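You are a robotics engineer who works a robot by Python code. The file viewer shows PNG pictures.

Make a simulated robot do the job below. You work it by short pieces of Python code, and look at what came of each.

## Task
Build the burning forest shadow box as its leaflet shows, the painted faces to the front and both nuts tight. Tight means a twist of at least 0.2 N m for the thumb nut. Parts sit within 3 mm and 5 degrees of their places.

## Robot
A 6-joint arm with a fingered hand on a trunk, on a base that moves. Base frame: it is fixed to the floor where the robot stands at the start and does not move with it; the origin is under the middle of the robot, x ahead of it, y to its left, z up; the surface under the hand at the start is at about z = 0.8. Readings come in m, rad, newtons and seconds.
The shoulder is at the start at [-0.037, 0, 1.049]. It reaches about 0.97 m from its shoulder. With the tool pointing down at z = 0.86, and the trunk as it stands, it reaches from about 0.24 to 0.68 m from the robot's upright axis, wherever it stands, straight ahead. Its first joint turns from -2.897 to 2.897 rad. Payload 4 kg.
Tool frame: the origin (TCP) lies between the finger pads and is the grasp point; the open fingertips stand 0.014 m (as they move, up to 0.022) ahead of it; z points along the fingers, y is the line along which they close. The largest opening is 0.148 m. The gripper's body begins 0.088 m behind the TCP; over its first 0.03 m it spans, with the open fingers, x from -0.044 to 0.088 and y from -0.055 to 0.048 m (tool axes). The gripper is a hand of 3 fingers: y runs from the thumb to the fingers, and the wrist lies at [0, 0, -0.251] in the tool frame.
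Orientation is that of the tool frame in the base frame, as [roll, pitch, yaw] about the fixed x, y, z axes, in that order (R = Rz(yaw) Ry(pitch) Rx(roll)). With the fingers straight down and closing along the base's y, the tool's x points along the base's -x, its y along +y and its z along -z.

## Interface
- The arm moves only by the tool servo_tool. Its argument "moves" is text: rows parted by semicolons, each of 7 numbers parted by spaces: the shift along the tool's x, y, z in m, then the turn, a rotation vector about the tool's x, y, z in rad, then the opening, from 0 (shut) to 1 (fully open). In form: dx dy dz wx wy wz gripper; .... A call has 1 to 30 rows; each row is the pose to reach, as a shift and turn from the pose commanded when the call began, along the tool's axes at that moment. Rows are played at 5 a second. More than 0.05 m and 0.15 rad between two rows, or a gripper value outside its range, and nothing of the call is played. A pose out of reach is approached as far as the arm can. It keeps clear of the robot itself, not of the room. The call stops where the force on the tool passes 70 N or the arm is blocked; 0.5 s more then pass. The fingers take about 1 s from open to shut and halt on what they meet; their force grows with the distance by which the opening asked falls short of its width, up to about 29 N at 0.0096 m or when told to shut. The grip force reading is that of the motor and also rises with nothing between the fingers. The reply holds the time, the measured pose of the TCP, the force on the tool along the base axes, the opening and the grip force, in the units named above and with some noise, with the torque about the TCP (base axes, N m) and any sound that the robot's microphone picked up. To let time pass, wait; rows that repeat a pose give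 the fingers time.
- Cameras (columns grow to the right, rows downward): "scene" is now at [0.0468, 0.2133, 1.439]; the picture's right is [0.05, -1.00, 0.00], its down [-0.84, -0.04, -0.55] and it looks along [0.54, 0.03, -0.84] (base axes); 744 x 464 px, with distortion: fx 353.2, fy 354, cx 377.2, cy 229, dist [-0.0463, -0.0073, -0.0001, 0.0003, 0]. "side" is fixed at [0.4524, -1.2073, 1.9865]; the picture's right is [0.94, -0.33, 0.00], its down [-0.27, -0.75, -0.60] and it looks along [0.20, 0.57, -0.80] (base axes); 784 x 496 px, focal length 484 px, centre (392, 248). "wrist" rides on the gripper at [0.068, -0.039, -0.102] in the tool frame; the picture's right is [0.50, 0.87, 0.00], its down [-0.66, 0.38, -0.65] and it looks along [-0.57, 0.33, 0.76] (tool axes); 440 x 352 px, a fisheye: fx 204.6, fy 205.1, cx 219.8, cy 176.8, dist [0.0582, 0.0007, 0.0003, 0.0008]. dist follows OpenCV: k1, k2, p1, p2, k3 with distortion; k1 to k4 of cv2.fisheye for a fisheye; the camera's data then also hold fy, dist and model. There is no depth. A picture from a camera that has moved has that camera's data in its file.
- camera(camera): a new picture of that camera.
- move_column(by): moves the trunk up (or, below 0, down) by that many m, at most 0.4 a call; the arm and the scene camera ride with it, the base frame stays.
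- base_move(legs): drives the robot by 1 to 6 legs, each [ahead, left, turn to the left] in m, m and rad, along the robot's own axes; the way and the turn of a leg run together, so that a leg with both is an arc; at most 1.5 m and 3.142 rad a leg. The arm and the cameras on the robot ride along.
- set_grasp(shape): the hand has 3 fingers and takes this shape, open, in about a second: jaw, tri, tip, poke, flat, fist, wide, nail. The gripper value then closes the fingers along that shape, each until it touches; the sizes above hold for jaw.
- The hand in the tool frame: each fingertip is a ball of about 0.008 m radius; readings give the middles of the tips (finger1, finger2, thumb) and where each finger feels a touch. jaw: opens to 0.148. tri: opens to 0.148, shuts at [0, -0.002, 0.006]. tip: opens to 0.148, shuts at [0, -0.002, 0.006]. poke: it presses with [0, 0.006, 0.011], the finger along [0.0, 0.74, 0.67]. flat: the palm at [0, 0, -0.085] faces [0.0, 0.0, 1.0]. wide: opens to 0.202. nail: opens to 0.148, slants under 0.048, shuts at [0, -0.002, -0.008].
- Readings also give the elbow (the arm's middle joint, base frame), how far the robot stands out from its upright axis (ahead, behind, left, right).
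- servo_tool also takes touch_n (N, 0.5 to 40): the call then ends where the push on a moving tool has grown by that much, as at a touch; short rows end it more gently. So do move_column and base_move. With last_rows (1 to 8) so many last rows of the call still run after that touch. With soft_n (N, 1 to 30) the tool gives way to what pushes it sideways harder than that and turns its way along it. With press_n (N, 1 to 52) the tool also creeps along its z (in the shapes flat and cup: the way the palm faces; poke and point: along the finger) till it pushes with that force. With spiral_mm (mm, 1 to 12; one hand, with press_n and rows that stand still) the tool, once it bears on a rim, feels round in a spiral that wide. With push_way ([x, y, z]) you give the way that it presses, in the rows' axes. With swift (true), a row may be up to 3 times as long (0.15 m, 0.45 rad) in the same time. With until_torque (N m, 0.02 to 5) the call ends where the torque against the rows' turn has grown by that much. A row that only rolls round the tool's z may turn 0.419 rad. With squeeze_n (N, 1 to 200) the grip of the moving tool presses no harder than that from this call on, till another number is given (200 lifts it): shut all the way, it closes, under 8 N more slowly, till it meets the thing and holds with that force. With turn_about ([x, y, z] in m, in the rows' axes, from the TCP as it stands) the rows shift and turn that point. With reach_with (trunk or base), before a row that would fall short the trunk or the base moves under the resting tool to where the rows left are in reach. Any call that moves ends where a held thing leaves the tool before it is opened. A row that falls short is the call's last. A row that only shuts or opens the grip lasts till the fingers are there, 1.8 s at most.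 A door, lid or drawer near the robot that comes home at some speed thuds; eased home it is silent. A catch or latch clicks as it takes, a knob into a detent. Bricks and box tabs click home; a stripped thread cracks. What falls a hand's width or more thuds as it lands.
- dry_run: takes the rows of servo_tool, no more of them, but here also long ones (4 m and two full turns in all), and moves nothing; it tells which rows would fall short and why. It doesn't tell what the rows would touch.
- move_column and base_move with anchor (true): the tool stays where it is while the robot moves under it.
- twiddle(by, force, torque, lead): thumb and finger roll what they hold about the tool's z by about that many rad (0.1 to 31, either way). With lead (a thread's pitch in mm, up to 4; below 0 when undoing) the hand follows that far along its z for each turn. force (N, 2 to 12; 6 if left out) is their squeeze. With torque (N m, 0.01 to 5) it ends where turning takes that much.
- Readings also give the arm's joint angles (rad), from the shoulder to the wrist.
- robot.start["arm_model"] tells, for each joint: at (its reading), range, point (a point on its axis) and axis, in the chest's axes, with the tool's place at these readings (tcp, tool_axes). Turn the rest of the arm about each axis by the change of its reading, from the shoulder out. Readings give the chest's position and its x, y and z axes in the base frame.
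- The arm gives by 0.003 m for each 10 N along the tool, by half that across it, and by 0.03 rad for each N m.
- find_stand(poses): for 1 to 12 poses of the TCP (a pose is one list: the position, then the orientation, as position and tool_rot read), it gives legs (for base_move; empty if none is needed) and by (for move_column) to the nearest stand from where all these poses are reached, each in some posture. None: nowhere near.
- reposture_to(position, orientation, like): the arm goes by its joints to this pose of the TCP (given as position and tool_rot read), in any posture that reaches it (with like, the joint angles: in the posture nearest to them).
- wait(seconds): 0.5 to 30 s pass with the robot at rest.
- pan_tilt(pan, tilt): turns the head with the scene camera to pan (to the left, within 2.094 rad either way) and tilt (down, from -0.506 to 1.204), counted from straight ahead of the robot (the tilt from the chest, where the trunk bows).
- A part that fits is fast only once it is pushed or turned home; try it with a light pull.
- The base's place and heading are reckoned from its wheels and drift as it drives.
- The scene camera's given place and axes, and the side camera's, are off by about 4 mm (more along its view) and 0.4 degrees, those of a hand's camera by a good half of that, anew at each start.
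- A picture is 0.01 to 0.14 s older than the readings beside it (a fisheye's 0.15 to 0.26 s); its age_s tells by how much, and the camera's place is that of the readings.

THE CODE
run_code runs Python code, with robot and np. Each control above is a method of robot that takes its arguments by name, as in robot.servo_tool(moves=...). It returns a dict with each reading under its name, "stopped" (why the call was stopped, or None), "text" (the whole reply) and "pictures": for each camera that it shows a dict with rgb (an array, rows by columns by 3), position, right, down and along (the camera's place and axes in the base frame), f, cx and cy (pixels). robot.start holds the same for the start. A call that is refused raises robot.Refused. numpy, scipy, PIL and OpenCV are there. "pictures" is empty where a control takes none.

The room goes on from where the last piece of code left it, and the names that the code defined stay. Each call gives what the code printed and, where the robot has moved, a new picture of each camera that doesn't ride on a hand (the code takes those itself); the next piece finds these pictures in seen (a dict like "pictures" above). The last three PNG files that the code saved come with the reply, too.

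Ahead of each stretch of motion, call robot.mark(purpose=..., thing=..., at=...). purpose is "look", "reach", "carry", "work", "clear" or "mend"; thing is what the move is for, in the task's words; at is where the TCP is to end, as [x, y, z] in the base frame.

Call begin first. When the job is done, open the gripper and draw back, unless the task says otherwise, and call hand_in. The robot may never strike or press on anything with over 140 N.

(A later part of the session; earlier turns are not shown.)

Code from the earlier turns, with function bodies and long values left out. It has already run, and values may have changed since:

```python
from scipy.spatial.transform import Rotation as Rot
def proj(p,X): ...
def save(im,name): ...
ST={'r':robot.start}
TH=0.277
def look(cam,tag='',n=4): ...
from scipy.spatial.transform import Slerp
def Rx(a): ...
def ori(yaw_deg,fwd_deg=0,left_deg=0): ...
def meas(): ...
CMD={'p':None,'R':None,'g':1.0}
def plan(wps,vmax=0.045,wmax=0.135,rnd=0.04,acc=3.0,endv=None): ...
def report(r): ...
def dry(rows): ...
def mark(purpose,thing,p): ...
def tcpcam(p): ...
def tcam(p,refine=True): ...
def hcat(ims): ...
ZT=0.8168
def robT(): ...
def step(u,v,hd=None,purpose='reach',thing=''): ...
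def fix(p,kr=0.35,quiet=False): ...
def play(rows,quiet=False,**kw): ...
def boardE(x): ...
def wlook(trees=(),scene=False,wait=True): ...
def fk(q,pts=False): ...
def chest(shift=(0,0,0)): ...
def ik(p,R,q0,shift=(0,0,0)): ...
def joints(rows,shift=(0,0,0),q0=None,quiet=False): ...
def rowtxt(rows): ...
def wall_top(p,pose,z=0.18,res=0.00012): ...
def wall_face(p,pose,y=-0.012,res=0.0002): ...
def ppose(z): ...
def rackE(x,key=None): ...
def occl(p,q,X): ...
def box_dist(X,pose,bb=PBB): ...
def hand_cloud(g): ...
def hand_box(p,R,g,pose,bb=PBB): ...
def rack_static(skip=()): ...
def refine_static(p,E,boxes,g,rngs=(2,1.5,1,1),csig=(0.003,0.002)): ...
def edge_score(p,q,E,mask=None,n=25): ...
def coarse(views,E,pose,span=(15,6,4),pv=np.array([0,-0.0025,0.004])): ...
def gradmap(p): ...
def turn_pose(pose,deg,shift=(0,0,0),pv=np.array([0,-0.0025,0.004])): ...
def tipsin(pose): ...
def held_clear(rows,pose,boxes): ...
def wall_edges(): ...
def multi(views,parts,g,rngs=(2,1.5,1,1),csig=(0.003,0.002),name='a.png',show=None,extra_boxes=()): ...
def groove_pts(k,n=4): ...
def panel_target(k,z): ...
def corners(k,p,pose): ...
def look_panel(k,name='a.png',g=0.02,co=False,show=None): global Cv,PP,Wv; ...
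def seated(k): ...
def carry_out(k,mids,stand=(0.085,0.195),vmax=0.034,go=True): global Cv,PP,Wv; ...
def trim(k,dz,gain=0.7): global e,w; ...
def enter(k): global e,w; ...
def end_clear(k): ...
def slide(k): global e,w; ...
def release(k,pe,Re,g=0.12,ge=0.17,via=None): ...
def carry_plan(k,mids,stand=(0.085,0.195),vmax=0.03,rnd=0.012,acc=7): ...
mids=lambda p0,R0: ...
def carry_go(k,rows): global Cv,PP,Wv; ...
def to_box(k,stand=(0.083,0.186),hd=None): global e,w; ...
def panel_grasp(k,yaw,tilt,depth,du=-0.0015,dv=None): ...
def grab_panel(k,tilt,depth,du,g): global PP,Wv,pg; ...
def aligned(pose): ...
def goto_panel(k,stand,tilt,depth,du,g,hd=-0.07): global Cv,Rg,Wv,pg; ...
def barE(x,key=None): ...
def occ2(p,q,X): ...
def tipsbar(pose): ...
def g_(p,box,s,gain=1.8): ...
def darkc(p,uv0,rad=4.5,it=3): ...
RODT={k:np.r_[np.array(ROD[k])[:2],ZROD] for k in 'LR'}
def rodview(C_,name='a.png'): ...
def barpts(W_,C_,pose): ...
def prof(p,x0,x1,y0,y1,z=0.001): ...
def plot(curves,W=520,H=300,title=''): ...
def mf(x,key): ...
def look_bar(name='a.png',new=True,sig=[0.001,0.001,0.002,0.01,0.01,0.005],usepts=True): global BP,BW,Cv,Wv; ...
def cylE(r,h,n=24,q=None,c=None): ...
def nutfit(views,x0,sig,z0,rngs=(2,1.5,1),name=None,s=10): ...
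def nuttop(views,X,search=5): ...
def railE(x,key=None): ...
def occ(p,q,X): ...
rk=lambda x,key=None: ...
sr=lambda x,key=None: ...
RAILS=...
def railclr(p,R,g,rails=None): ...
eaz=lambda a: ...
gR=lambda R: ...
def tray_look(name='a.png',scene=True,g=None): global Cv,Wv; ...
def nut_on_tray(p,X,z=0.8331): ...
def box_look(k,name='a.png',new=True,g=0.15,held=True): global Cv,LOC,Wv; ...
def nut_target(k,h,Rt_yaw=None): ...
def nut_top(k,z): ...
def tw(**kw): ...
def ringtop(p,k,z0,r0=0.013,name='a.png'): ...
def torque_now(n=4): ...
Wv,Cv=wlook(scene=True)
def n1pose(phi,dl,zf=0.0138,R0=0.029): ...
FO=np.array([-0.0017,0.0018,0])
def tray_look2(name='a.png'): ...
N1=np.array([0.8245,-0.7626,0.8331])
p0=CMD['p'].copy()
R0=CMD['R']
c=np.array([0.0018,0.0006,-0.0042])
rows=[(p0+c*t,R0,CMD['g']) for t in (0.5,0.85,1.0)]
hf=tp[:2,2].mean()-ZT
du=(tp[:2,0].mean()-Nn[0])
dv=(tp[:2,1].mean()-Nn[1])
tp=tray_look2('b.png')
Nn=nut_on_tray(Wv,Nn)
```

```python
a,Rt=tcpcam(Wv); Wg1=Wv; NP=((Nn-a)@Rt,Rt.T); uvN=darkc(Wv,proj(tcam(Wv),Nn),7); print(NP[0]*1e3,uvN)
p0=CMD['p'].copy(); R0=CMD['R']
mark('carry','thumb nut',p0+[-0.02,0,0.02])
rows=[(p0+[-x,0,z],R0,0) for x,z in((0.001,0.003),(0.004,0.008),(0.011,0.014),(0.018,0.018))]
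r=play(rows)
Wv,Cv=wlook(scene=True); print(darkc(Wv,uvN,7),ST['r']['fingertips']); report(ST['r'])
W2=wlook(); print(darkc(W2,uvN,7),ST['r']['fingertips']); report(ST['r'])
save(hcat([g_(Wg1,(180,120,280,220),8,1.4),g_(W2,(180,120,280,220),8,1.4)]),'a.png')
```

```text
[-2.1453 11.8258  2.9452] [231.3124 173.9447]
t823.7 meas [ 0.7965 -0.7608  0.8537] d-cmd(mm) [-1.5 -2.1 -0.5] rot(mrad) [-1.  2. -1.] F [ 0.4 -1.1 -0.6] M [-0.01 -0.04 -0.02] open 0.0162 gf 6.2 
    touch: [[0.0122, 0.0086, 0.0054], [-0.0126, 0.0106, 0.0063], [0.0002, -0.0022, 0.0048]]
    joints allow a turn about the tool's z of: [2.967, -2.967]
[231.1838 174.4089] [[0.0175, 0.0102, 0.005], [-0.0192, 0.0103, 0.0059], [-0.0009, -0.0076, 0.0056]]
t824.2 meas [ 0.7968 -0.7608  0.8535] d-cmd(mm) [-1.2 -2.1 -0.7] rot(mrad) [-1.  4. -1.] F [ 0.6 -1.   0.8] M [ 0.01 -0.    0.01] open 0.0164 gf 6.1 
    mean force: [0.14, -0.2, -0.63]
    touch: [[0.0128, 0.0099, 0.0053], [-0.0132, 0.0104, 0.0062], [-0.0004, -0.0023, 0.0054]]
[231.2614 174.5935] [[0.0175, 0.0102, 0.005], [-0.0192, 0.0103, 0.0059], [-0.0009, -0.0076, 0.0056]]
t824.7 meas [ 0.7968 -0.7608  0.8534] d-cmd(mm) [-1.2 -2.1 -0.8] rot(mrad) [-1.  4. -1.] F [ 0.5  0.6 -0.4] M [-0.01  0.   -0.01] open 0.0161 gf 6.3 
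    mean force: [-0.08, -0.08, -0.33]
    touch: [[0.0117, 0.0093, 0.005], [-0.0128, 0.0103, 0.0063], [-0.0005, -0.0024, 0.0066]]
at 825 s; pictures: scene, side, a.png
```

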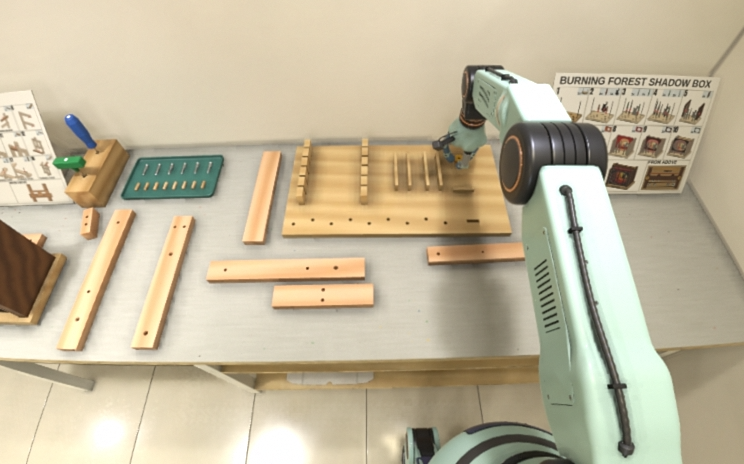

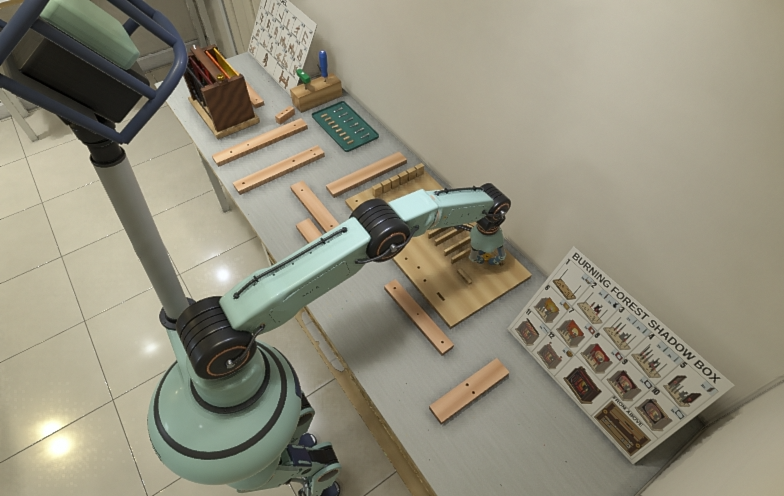

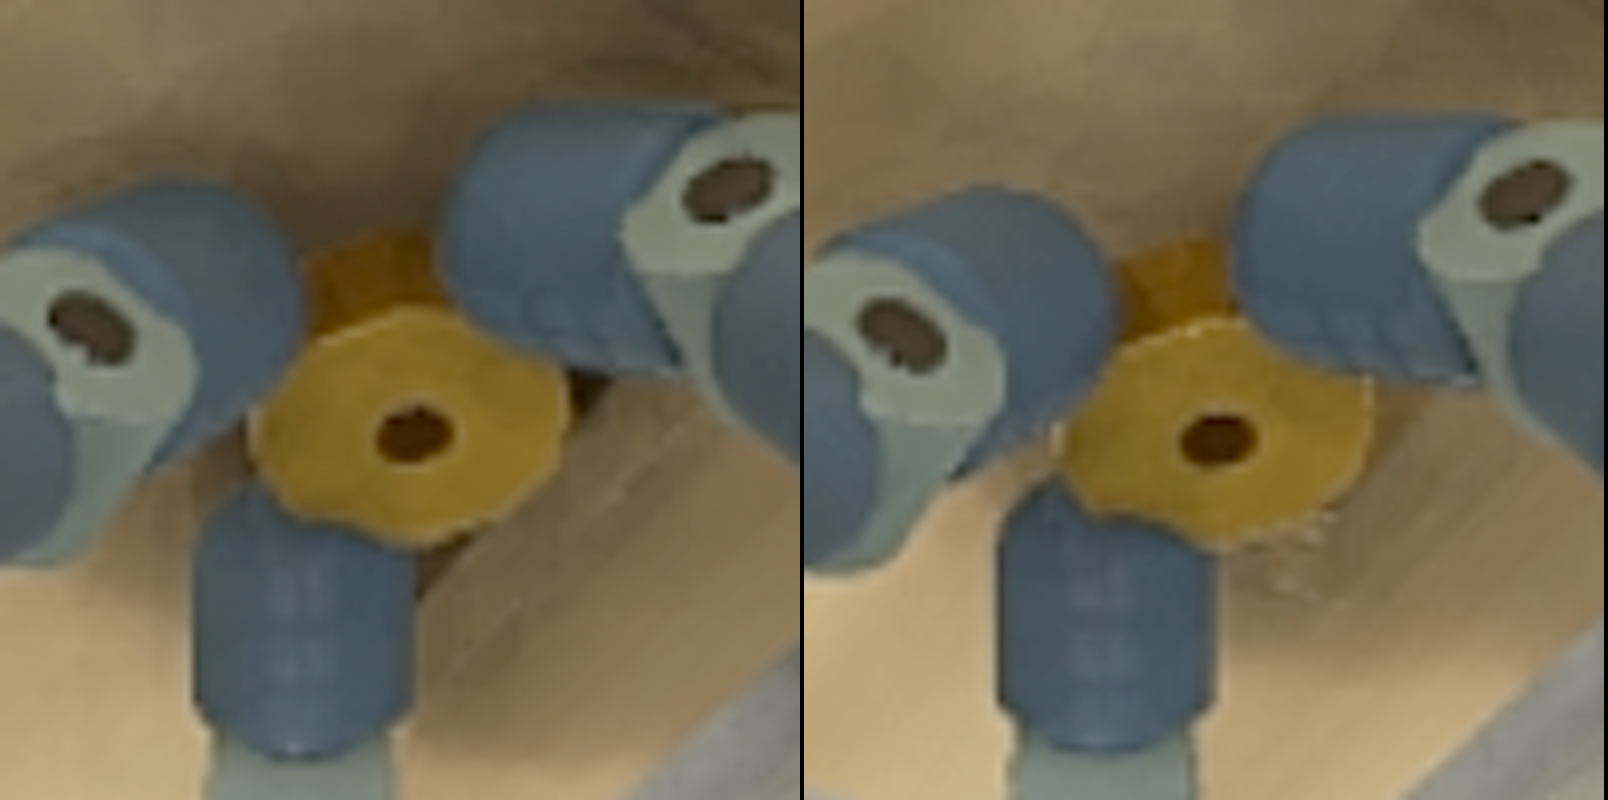

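```python
p0=CMD['p'].copy(); R0=CMD['R']; a,Rt=tcpcam(Wv)
dz=0.8367-meas()[0][2]; du=0.782-(0.8263+meas()[0][0]-0.8134)
pd=p0+[du,-0.001,dz-0.0003]; print(du,dz)
mark('carry','thumb nut',pd)
rows=[(p0+[du*s,-0.001*s,(dz-0.0003)*t],R0,0) for s,t in((0.25,0.05),(0.6,0.25),(0.9,0.55),(1,0.78),(1,0.92),(1,1))]
r=play(rows,touch_n=3)
tp=tray_look2('a.png'); Nn=nut_on_tray(Wv,np.array([0.782,-0.763,0.8331])); print(Nn,((tp-Nn)*1e3).round(1),darkc(Wv,uvN,7)); report(ST['r'])
a,Rt=tcpcam(Wv); print('nut bottom above tray by grip pose %.1f'%(((a+Rt@NP[0])[2]-0.8331)*1e3))
```

```text
-0.027678094698518563 -0.016700000000000048
t826.5 meas [ 0.7686 -0.7616  0.8388] d-cmd(mm) [-1.7 -1.9  1.6] rot(mrad) [-1.  4. -1.] F [-0.1 -0.2 -0.2] M [ 0.    0.04 -0.02] open 0.0155 gf 6.3 
    touch: [[0.012, 0.0102, 0.0065], [-0.0137, 0.0107, 0.0056], [-0.0002, -0.0022, 0.0062]]
    joints allow a turn about the tool's z of: [2.967, -2.967]
multi w:r1 156 0.17 w:r2 375 0.27 w:r3 352 0.42 w:s0 89 0.36 w:s1 17 0.18 s:r0 73 0.23 s:r1 53 0.13 s:r2 56 0.11 s:r3 30 0.24 s:rack 122 0.23 s:s0 33 0.12
cam-cmd [-1.1 -0.8  0.3] [-0.4 13.1  1.3]
tips [[0.7805, -0.7422, 0.8322], [0.7806, -0.7793, 0.8323], [0.7622, -0.7614, 0.8312]] above tray [15.4 15.5 14.4]
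[ 0.7832 -0.7648  0.8331] [[ -1.   20.9  -0.7]
 [ -0.8 -16.2  -0.6]
 [-19.3   1.8  -1.7]] [231.7766 174.2586]
t827.0 meas [ 0.7686 -0.7617  0.839 ] d-cmd(mm) [-1.8 -2.   1.8] rot(mrad) [-1.  4. -1.] F [-0.1  0.2 -1.6] M [ 0.02  0.01 -0.03] open 0.0155 gf 6.1 
    mean force: [-0.05, 0.28, -0.25]
    touch: [[0.0117, 0.0094, 0.006], [-0.0132, 0.011, 0.0057], [-0.0004, -0.0021, 0.0059]]
nut bottom above tray by grip pose 2.6
at 827 s; pictures: scene, side, a.png
```

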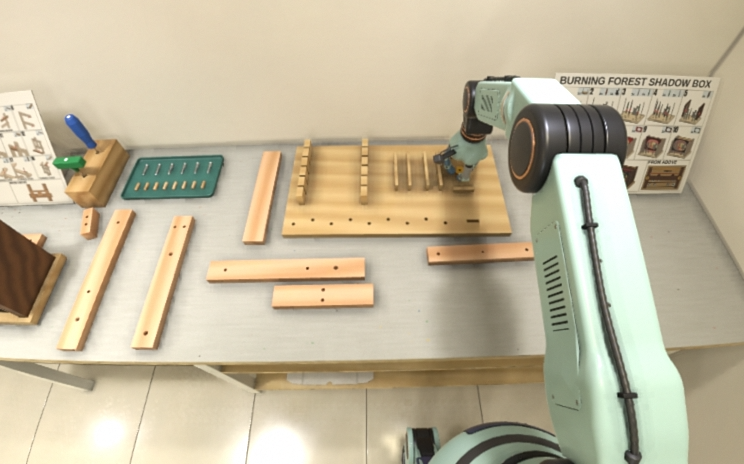

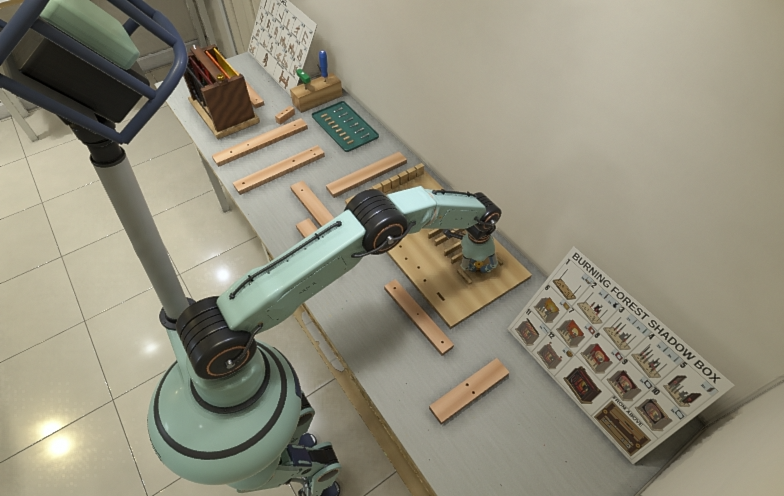

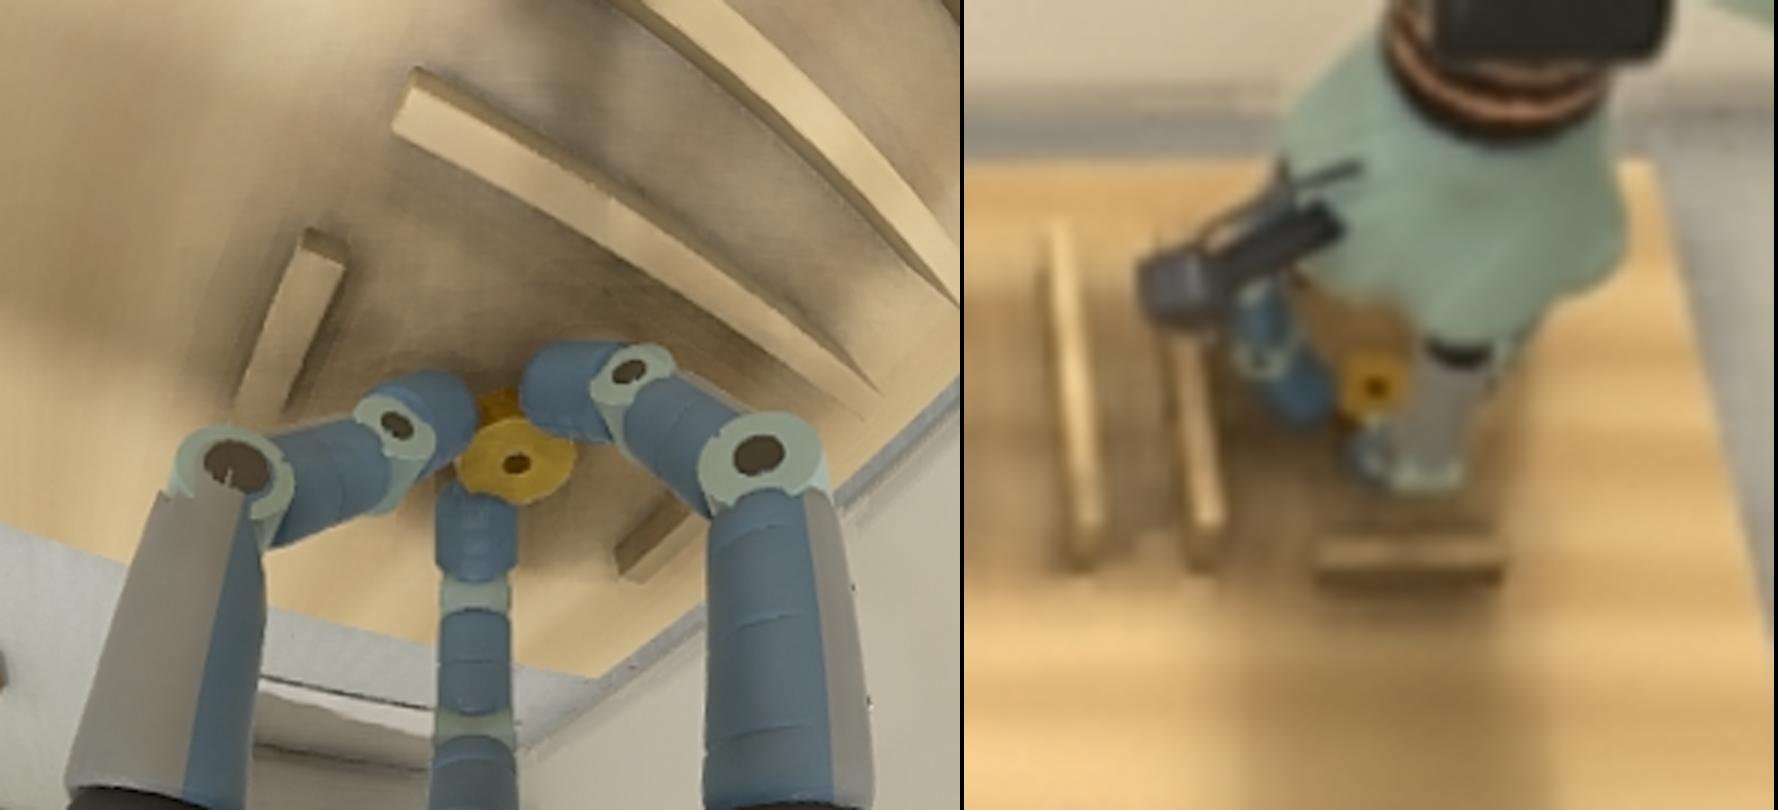

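```python
p0=CMD['p'].copy(); R0=CMD['R']; a,Rt=tcpcam(Wv); off=a-p0
p1=p0-[0,0,0.0022]
r=play([(p0-[0,0,0.0012],R0,0),(p1,R0,0)],touch_n=3)
p1=CMD['p'].copy(); Nn=a+Rt@NP[0]; Nn[2]=0.8331
Rv=ori(-90.8); pc=np.r_[Nn[:2],0.8345]-Rv@FO-off
mark('reach','thumb nut',pc)
sl=Slerp([0,1],Rot.from_matrix([R0,Rv]))
rows=[(p1,R0,gR(0.028))]+[(p1+(pc-p1)*t,sl(t).as_matrix(),gR(0.028)) for t in(0.2,0.5,0.8,1.0)]
print(dry(rows),[{k:round(float(v)*1e3,1) for k,v in railclr(p+off+R@FO,R,g,{k:RAILS[k] for k in('s0','r3')}).items()} for p,R,g in rows])
r=play(rows)
tp=tray_look2('a.png'); Nn=nut_on_tray(Wv,Nn); print(Nn,((tp-Nn)*1e3).round(1),((tp.mean(0)-Nn)*1e3).round(1)); report(ST['r'])
```

```text
t827.7 meas [ 0.7676 -0.7627  0.8349] d-cmd(mm) [-2.8 -3.  -0.1] rot(mrad) [-1.  4. -1.] F [-0.4  0.3 -0.4] M [0.03 0.02 0.02] open 0.0155 gf 6.1 
    touch: [[0.0118, 0.0101, 0.0065], [-0.014, 0.0108, 0.0057], [0.0003, -0.0023, 0.0061]]
    joints allow a turn about the tool's z of: [2.967, -2.967]
every row is in reach [{'s0': -1.1, 'r3': 7.0, 'tray': 0.6}, {'s0': 0.6, 'r3': 6.7, 'tray': 1.0}, {'s0': 3.5, 'r3': 6.3, 'tray': 1.5}, {'s0': 6.3, 'r3': 5.8, 'tray': 2.1}, {'s0': 8.3, 'r3': 5.5, 'tray': 2.5}]
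t829.9 meas [ 0.7783 -0.7636  0.835 ] d-cmd(mm) [-2.2 -3.3  0.8] rot(mrad) [ 4. -1. -2.] F [-0.6 -0.7  0.2] M [ 0.    0.   -0.05] open 0.04 gf 0.1 
    joints allow a turn about the tool's z of: [2.967, -2.967]
multi w:r1 75 0.22 w:r2 379 0.24 w:r3 352 0.41 w:s0 93 0.31 w:s1 80 0.15 s:r0 74 0.24 s:r1 53 0.15 s:r2 52 0.10 s:r3 47 0.20 s:rack 123 0.22 s:s0 32 0.17 s:s1 7 0.37
cam-cmd [-0.6 -1.2 -1.8] [ 9.6 12.   2.9]
tips [[0.794, -0.738, 0.8256], [0.7934, -0.785, 0.826], [0.752, -0.7607, 0.8267]] above tray [8.8 9.2 9.9]
[ 0.7817 -0.7622  0.8331] [[ 14.2  22.5  -7.6]
 [ 13.5 -24.5  -7.1]
 [-27.9  -0.3  -6.5]] [-0.1 -0.8 -7. ]
t830.4 meas [ 0.7783 -0.7636  0.8353] d-cmd(mm) [-2.2 -3.3  1.1] rot(mrad) [ 4. -2. -2.] F [ 0.9 -0.1  0. ] M [ 0.04 -0.01  0.01] open 0.04 gf 0.0 
    mean force: [-0.14, -0.32, -0.26]
at 830 s; pictures: scene, side, a.png
```

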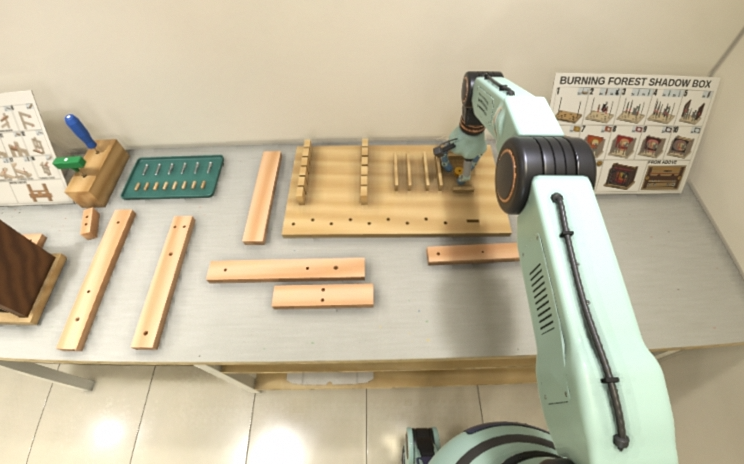

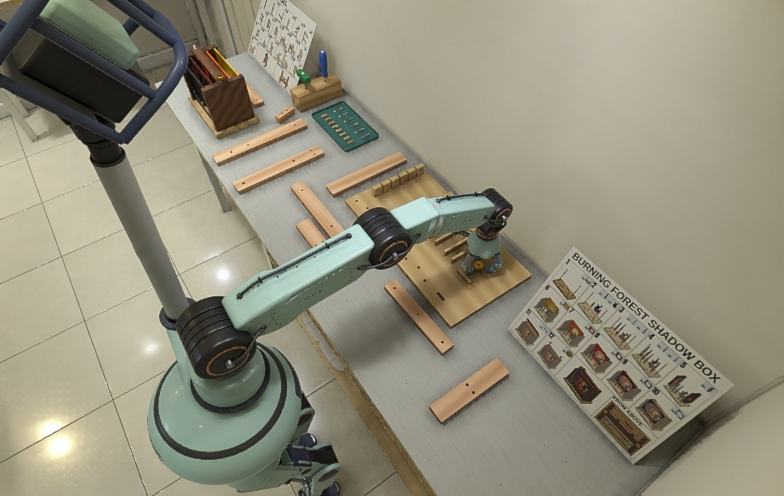

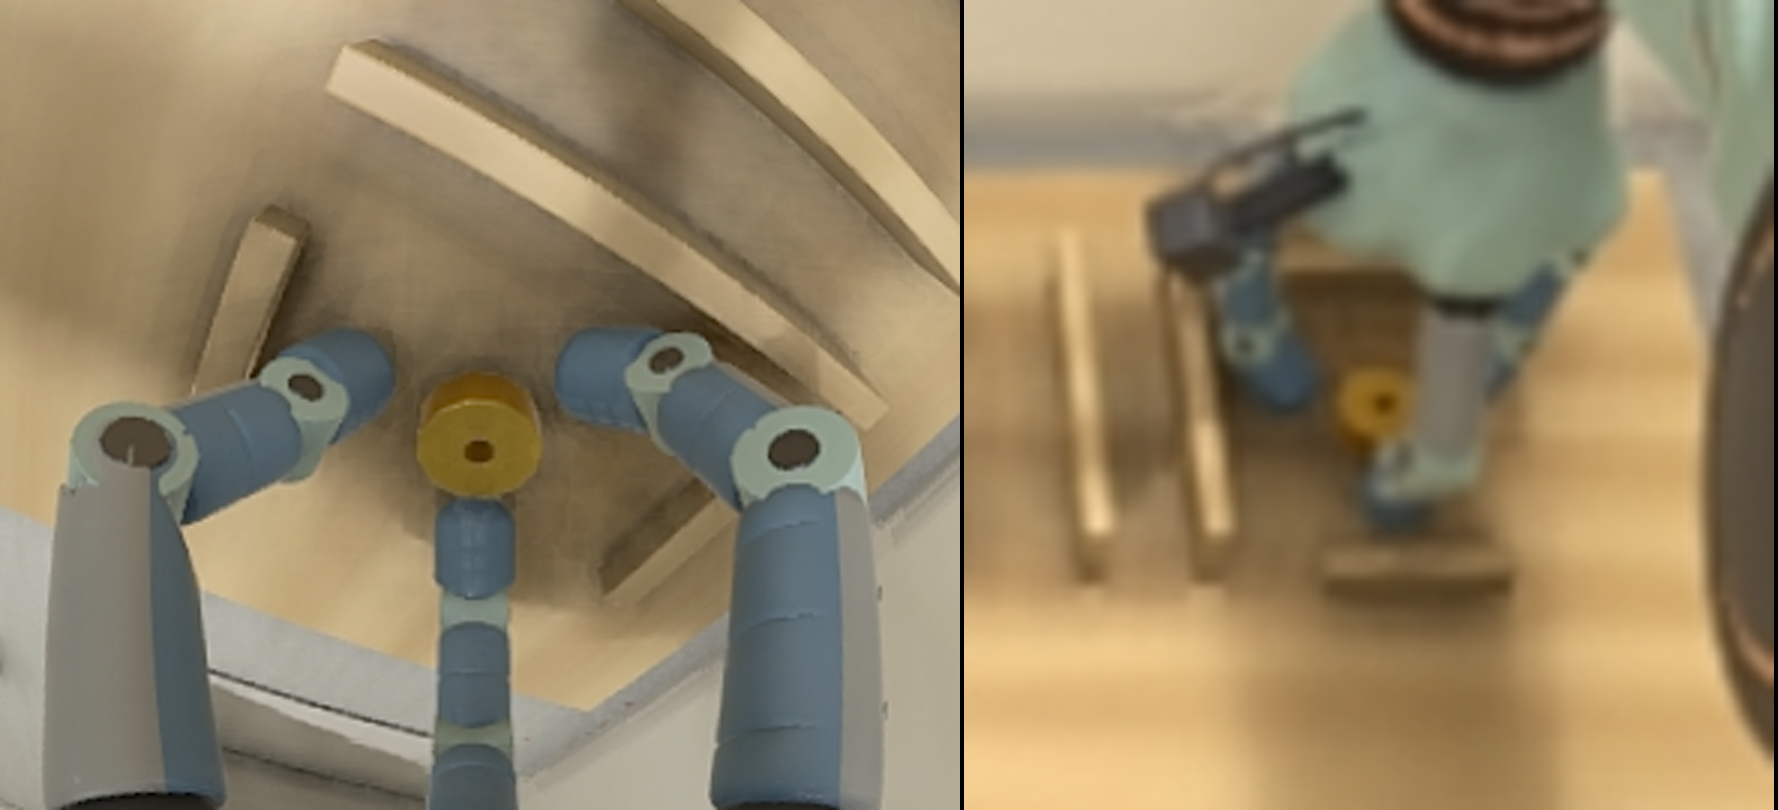

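```python
p0=CMD['p']+[0,0.0005,0.0017]; R0=CMD['R']
r=play([(p0,R0,CMD['g']),(p0,R0,0)],squeeze_n=6)
tp=tray_look2('a.png'); Nn=nut_on_tray(Wv,Nn); print(Nn,((tp-Nn)*1e3).round(1)); report(ST['r']); print(ST['r']['fingertips'])
a,Rt=tcpcam(Wv); NP=((Nn-a)@Rt,meas()[1].T); uvN=darkc(Wv,proj(tcam(Wv),Nn),7); print(NP[0]*1e3,uvN)
```

```text
t832.1 meas [ 0.7792 -0.7614  0.8354] d-cmd(mm) [-1.4 -1.6 -0.5] rot(mrad) [ 4. -2. -2.] F [ 0.3 -0.1 -0.6] M [0.02 0.02 0.  ] open 0.0238 gf 5.1 
    touch: [[0.0118, 0.0051, 0.0061], [-0.0118, 0.0052, 0.0058], [0.0006, -0.0135, 0.005]]
    joints allow a turn about the tool's z of: [2.967, -2.967]
multi w:r1 123 0.24 w:r2 383 0.27 w:r3 402 0.49 w:s0 150 0.36 w:s1 31 0.30 s:r0 73 0.23 s:r1 54 0.15 s:r2 52 0.08 s:r3 51 0.22 s:rack 125 0.21 s:s0 30 0.12 s:s1 4 0.17
cam-cmd [-0.5 -0.7 -1.6] [7.7 9.6 2.7]
tips [[0.789, -0.7446, 0.8282], [0.7883, -0.7771, 0.8278], [0.7608, -0.7603, 0.8281]] above tray [11.4 11.  11.3]
[ 0.7798 -0.7622  0.8331] [[ 10.9  15.9  -4.9]
 [ 10.3 -16.6  -5.3]
 [-17.3   0.2  -5.1]]
t832.6 meas [ 0.7792 -0.7614  0.8354] d-cmd(mm) [-1.4 -1.6 -0.5] rot(mrad) [ 4. -2. -2.] F [-0.7 -0.1 -0.4] M [-0.02 -0.    0.  ] open 0.0232 gf 5.5 
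    mean force: [0.0, -0.12, 0.17]
    touch: [[0.0119, 0.0057, 0.0065], [-0.0121, 0.0045, 0.0068], [-0.0006, -0.0142, 0.0044]]
[[0.0159, 0.0088, 0.0061], [-0.0166, 0.0085, 0.0063], [-0.0001, -0.0192, 0.0064]]
[-1.7417 -0.1909  1.183 ] [215.8716 168.0665]
at 833 s; pictures: scene, side, a.png
```

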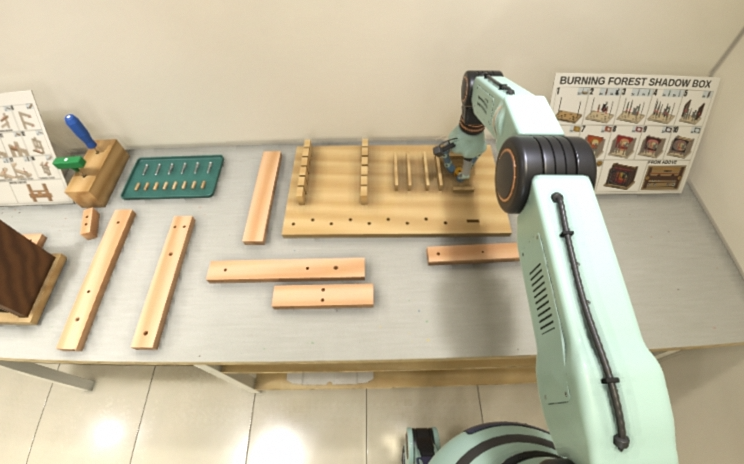

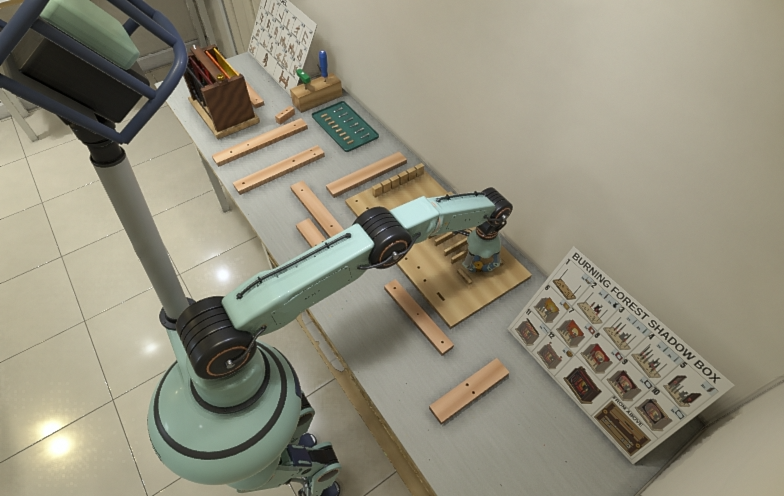

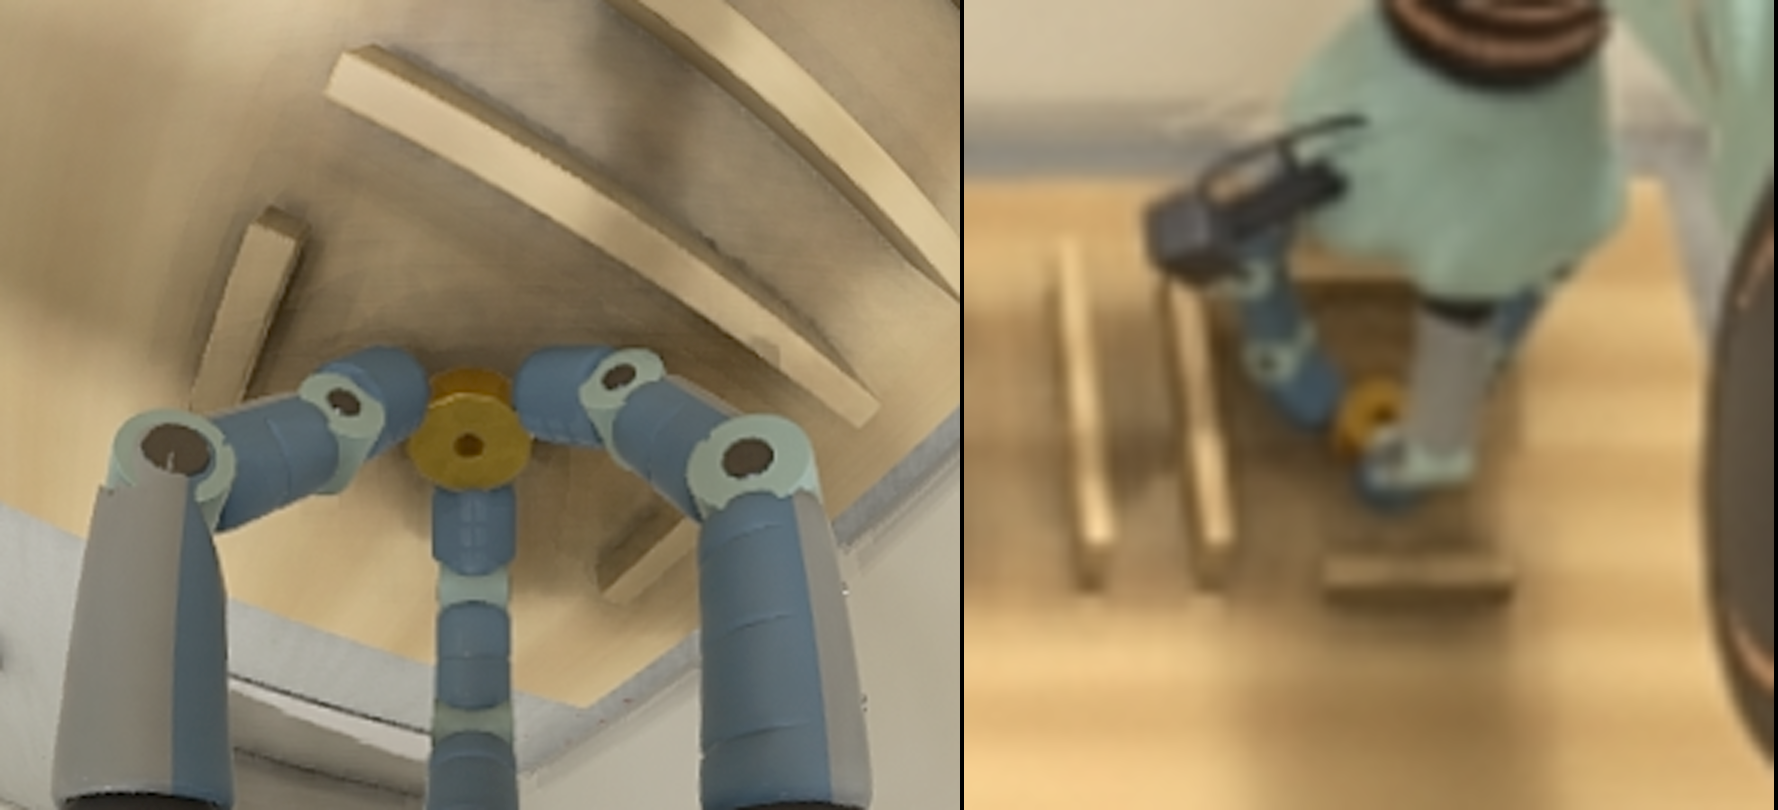

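```python
fix(Wv,kr=0.2,quiet=True); p0=CMD['p'].copy(); R0=CMD['R']
pr,Rr=robT(); STL=np.array([0.080,0.27]); pend=np.r_[RODT['L'][:2]-STL+pr[:2],1.069]; RN=ori(-150)
rows=[(p0+[0,0,z],R0,0) for z in(0.004,0.012,0.024)]
sv=dict(CMD); CMD['p']=rows[-1][0]
rows+=plan([(p0+[-0.015,0,0.10],R0,0),(pend,RN,0)],vmax=0.042,rnd=0.06,acc=2.2); CMD.update(sv); ok,Qs=joints(rows); print(ok,len(rows),min(min(railclr(p,R,0.15).values()) for p,R,g in rows))
mark('carry','thumb nut',pend)
r=play(rows)
W_=look('wrist'); uv_=darkc(W_,uvN,7); print(uv_,uvN)
if r['grip_force']>3 and np.linalg.norm(uv_-uvN)<1.5:
    c=step(STL[0],STL[1],TH-0.06,'carry','thumb nut')
    e,dy=box_look('L')
```

```text
joints end [-0.58  0.24  0.    1.87 -0.07  0.94  1.6 ] margins [2.28 0.8  0.58 2.79 0.82 1.4 ] err 0.0000 max step 0.19
True 16 0.006250808608171843
t836.3 meas [ 0.4767 -0.533   1.0682] d-cmd(mm) [ 0.  -3.4 -0.8] rot(mrad) [-4. -4. -5.] F [ 0.  -0.3 -1.3] M [ 0.01  0.01 -0.01] open 0.024 gf 6.1 
    touch: [[0.0118, 0.0048, 0.0053], [-0.012, 0.0051, 0.0061], [0.0, -0.0144, 0.005]]
    joints allow a turn about the tool's z of: [1.396, -4.538]
[215.5772 168.3692] [215.8716 168.0665]
drive [-0.076  1.021] 0.006 stopped None [0.0599, 0.2931, 0.033] clock 845.2
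stand 25 [-0.0006 -0.0362  0.1703] n 9 med 0.14 max 0.19 robot uv [0.0803 0.2502] hd -0.0737
t845.7 meas [0.4672 0.4671 1.0689] d-cmd(mm) [ 0.5 -4.5 -0.1] rot(mrad) [-3. -2. -1.] F [ 0.2  0.4 -1.2] M [ 0.04 -0.02 -0.01] open 0.0227 gf 6.4 
    mean force: [-0.28, -0.35, -0.16]
    touch: [[0.012, 0.005, 0.006], [-0.0125, 0.005, 0.006], [0.0001, -0.015, 0.0053]]
multi w:board 76 0.11 w:wL 219 0.15 w:wR 40 0.14 w:rods 8 0.12 w:yellow 63 0.15 w:orange 39 0.14 w:dred 90 0.10 w:black 60 0.11 w:bar 241 0.21 s:board 109 0.17 s:wL 98 0.20 s:wR 130 0.19 s:rods 4 0.19 s:yellow 79 0.21 s:orange 104 0.17 s:dred 153 0.21 s:black 157 0.21 s:bar 282 0.16
    wL [ 0.2 -0.5  0.2] [ 0.01 -0.01  0.02]
    wR [ 0.1  0.4 -0. ] [-0.   -0.   -0.08]
    yellow [ 0.   0.  -0.1] [-0.    0.   -0.01]
    orange [0.3 0.  0.2] [-0.    0.    0.07]
    red [0. 0. 0.] [0. 0. 0.]
    dred [ 0.4  0.  -0.1] [0.   0.   0.05]
    black [ 0.7  0.  -0.3] [-0.    0.    0.02]
    bar [ 0.1 -0.9  0.4] [-0.03 -0.01  0.06]
tcp [0.47   0.4675 1.0666] cam-cmd [ 3.2 -4.2 -2.4] [-2.8 -3.8  0.9]
bore px [216.0045 167.7616] tri top [0.4685 0.4672 1.0655] in tool [-1.4 -0.5  1.1] [[-0.27, -0.18], [0.1, -0.08]] model top [0.4684 0.4668 1.0654]
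nut bottom - rod tip [  3.58 -27.66  24.62] by tri [  3.74 -27.22  24.71] tilt [0.03 0.19]
at 846 s; pictures: scene, side, b.png, a.png
```

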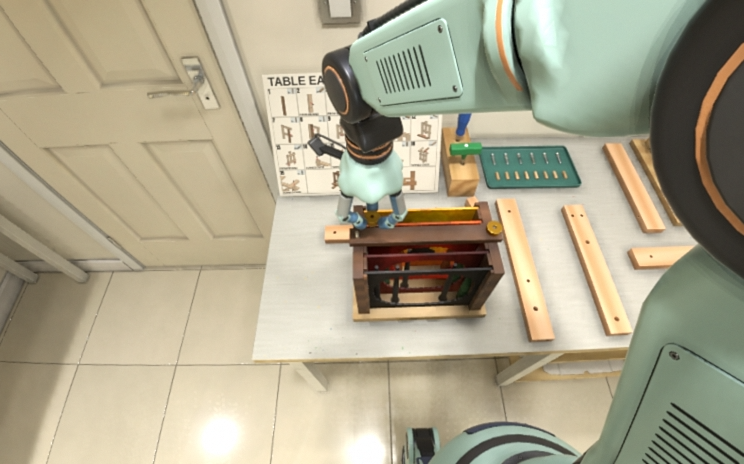

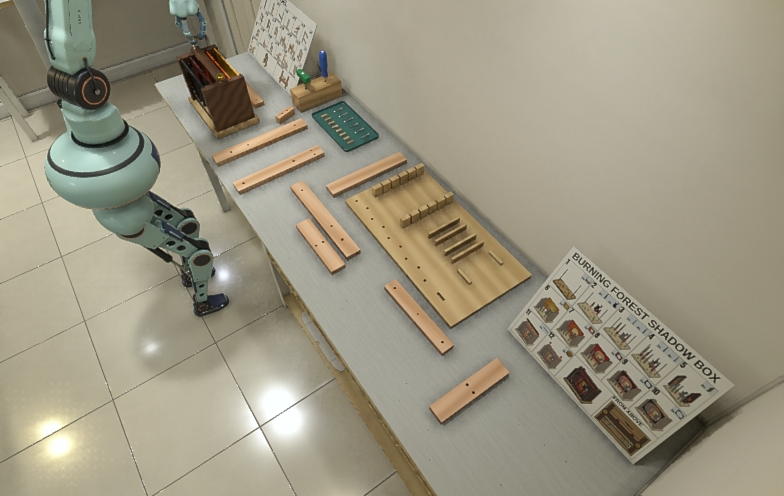

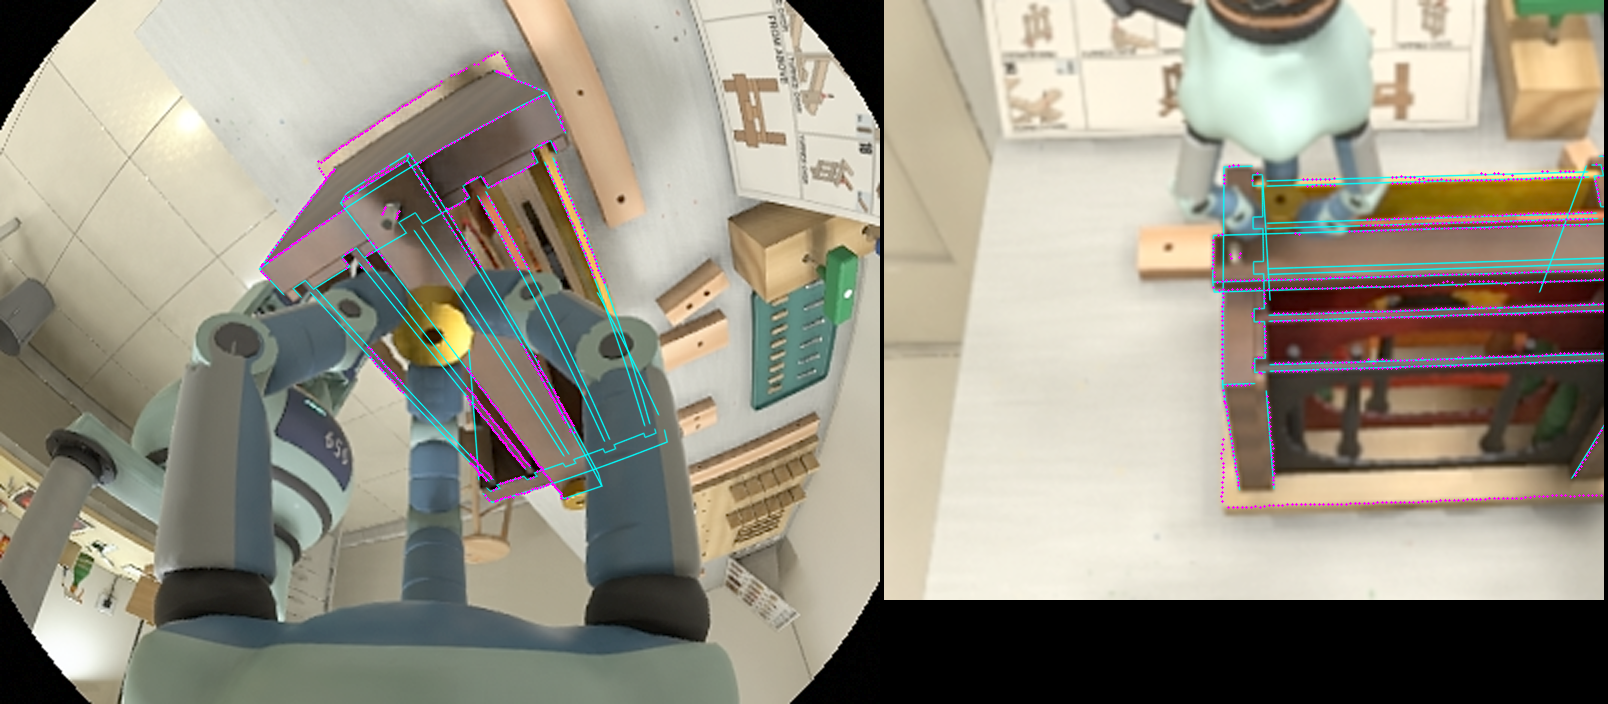

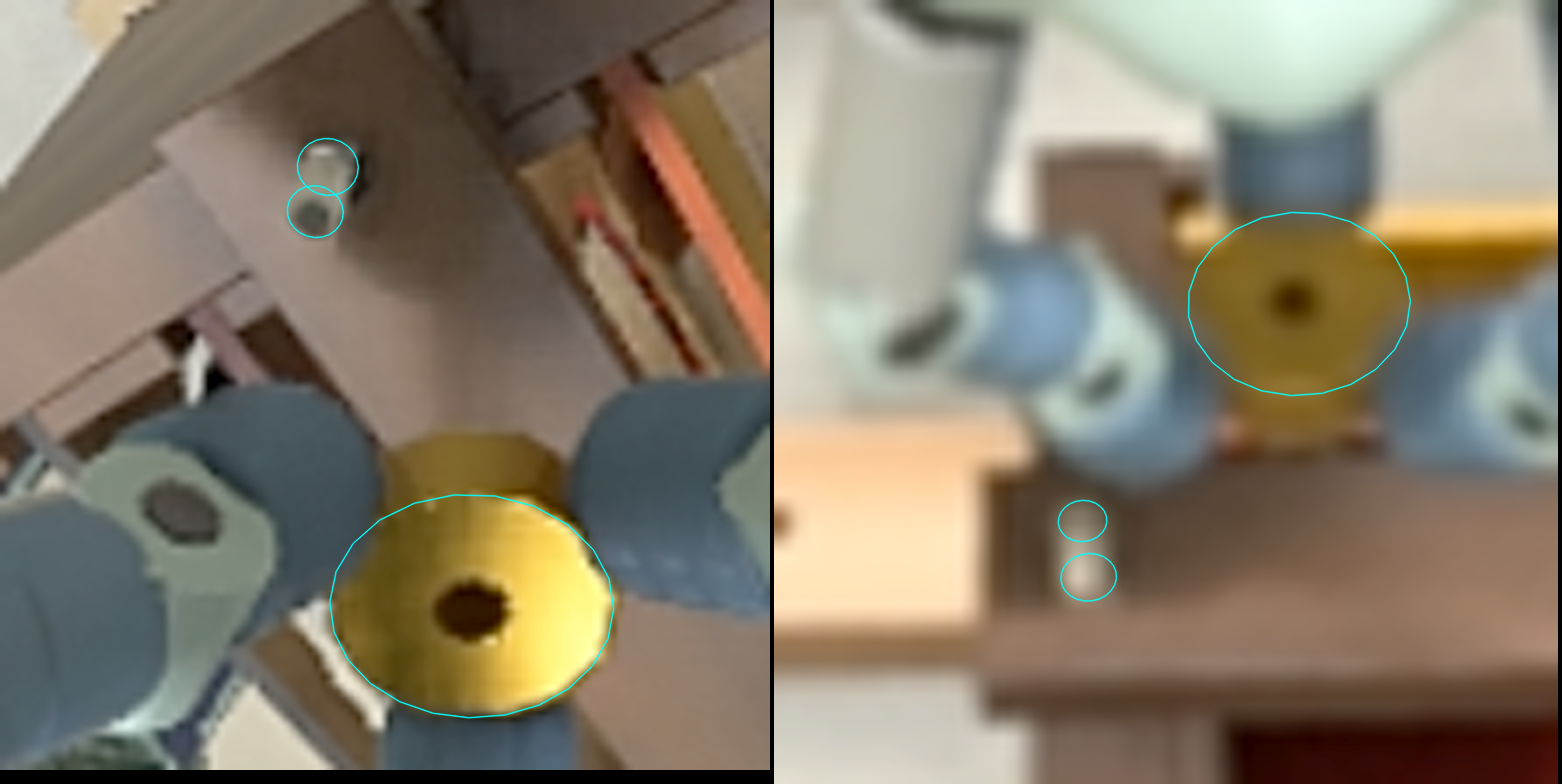

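```python
RODT['L']=RODT['L']+[-0.0002,-0.0002,0]; NP=(NP[0]+np.array([0.00015,-0.00015,0]),NP[1])
fix(Wv,kr=1.0)
pn,Rn=nut_target('L',0.003); mark('carry','thumb nut',pn)
rows=plan([(pn+[0,0,0.011],Rn,0),(pn,Rn,0)],vmax=0.011,rnd=0.006,acc=2)
r=play(rows); e,dy=box_look('L')
```

```text
cam-cmd [ 3.2 -4.2 -2.4] [-2.8 -3.8  0.9] tcp [0.47   0.4675 1.0666]
t847.7 meas [0.4635 0.4936 1.0477] d-cmd(mm) [-2.6 -1.1  2.7] rot(mrad) [ 3.  5. -3.] F [-0.1 -0.4 -0.8] M [0.01 0.02 0.01] open 0.0227 gf 5.9 
    touch: [[0.0123, 0.005, 0.0061], [-0.0121, 0.0048, 0.005], [0.0005, -0.014, 0.005]]
    joints allow a turn about the tool's z of: [1.222, -4.538]
multi w:board 85 0.08 w:wL 161 0.16 w:wR 36 0.12 w:yellow 28 0.19 w:orange 3 0.05 w:dred 105 0.09 w:black 76 0.10 w:bar 170 0.20 s:board 110 0.16 s:wL 94 0.23 s:wR 128 0.20 s:rods 2 0.67 s:yellow 75 0.15 s:orange 118 0.20 s:dred 154 0.21 s:black 156 0.19 s:bar 260 0.15
    wL [ 0.7 -0.8 -0.1] [ 0.01  0.   -0.14]
    wR [0.2 0.5 0.1] [-0.01 -0.   -0.05]
    yellow [-0.2 -0.  -0.1] [-0.   -0.    0.05]
    orange [0.2 0.  0.2] [0.   0.   0.07]
    red [ 0. -0. -0.] [ 0.  0. -0.]
    dred [ 0.5  0.  -0.2] [0.   0.   0.05]
    black [ 0.6  0.  -0.2] [0.   0.   0.06]
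    bar [ 0.1 -1.   0.4] [ 0.03 -0.01  0.11]
tcp [0.4653 0.495  1.0459] cam-cmd [-0.9  0.3  1. ] [3.3 0.5 0.9]
bore px [216.0357 167.7319] tri top [0.464  0.4951 1.0453] in tool [-1.1 -0.6  0.7] [[-0.26, -0.15], [0.09, -0.07]] model top [0.4637 0.4945 1.0448]
nut bottom - rod tip [-0.87  0.4   3.96] by tri [-0.55  0.91  4.48] tilt [ 0.03 -0.19]
at 848 s; pictures: scene, side, b.png, a.png
```

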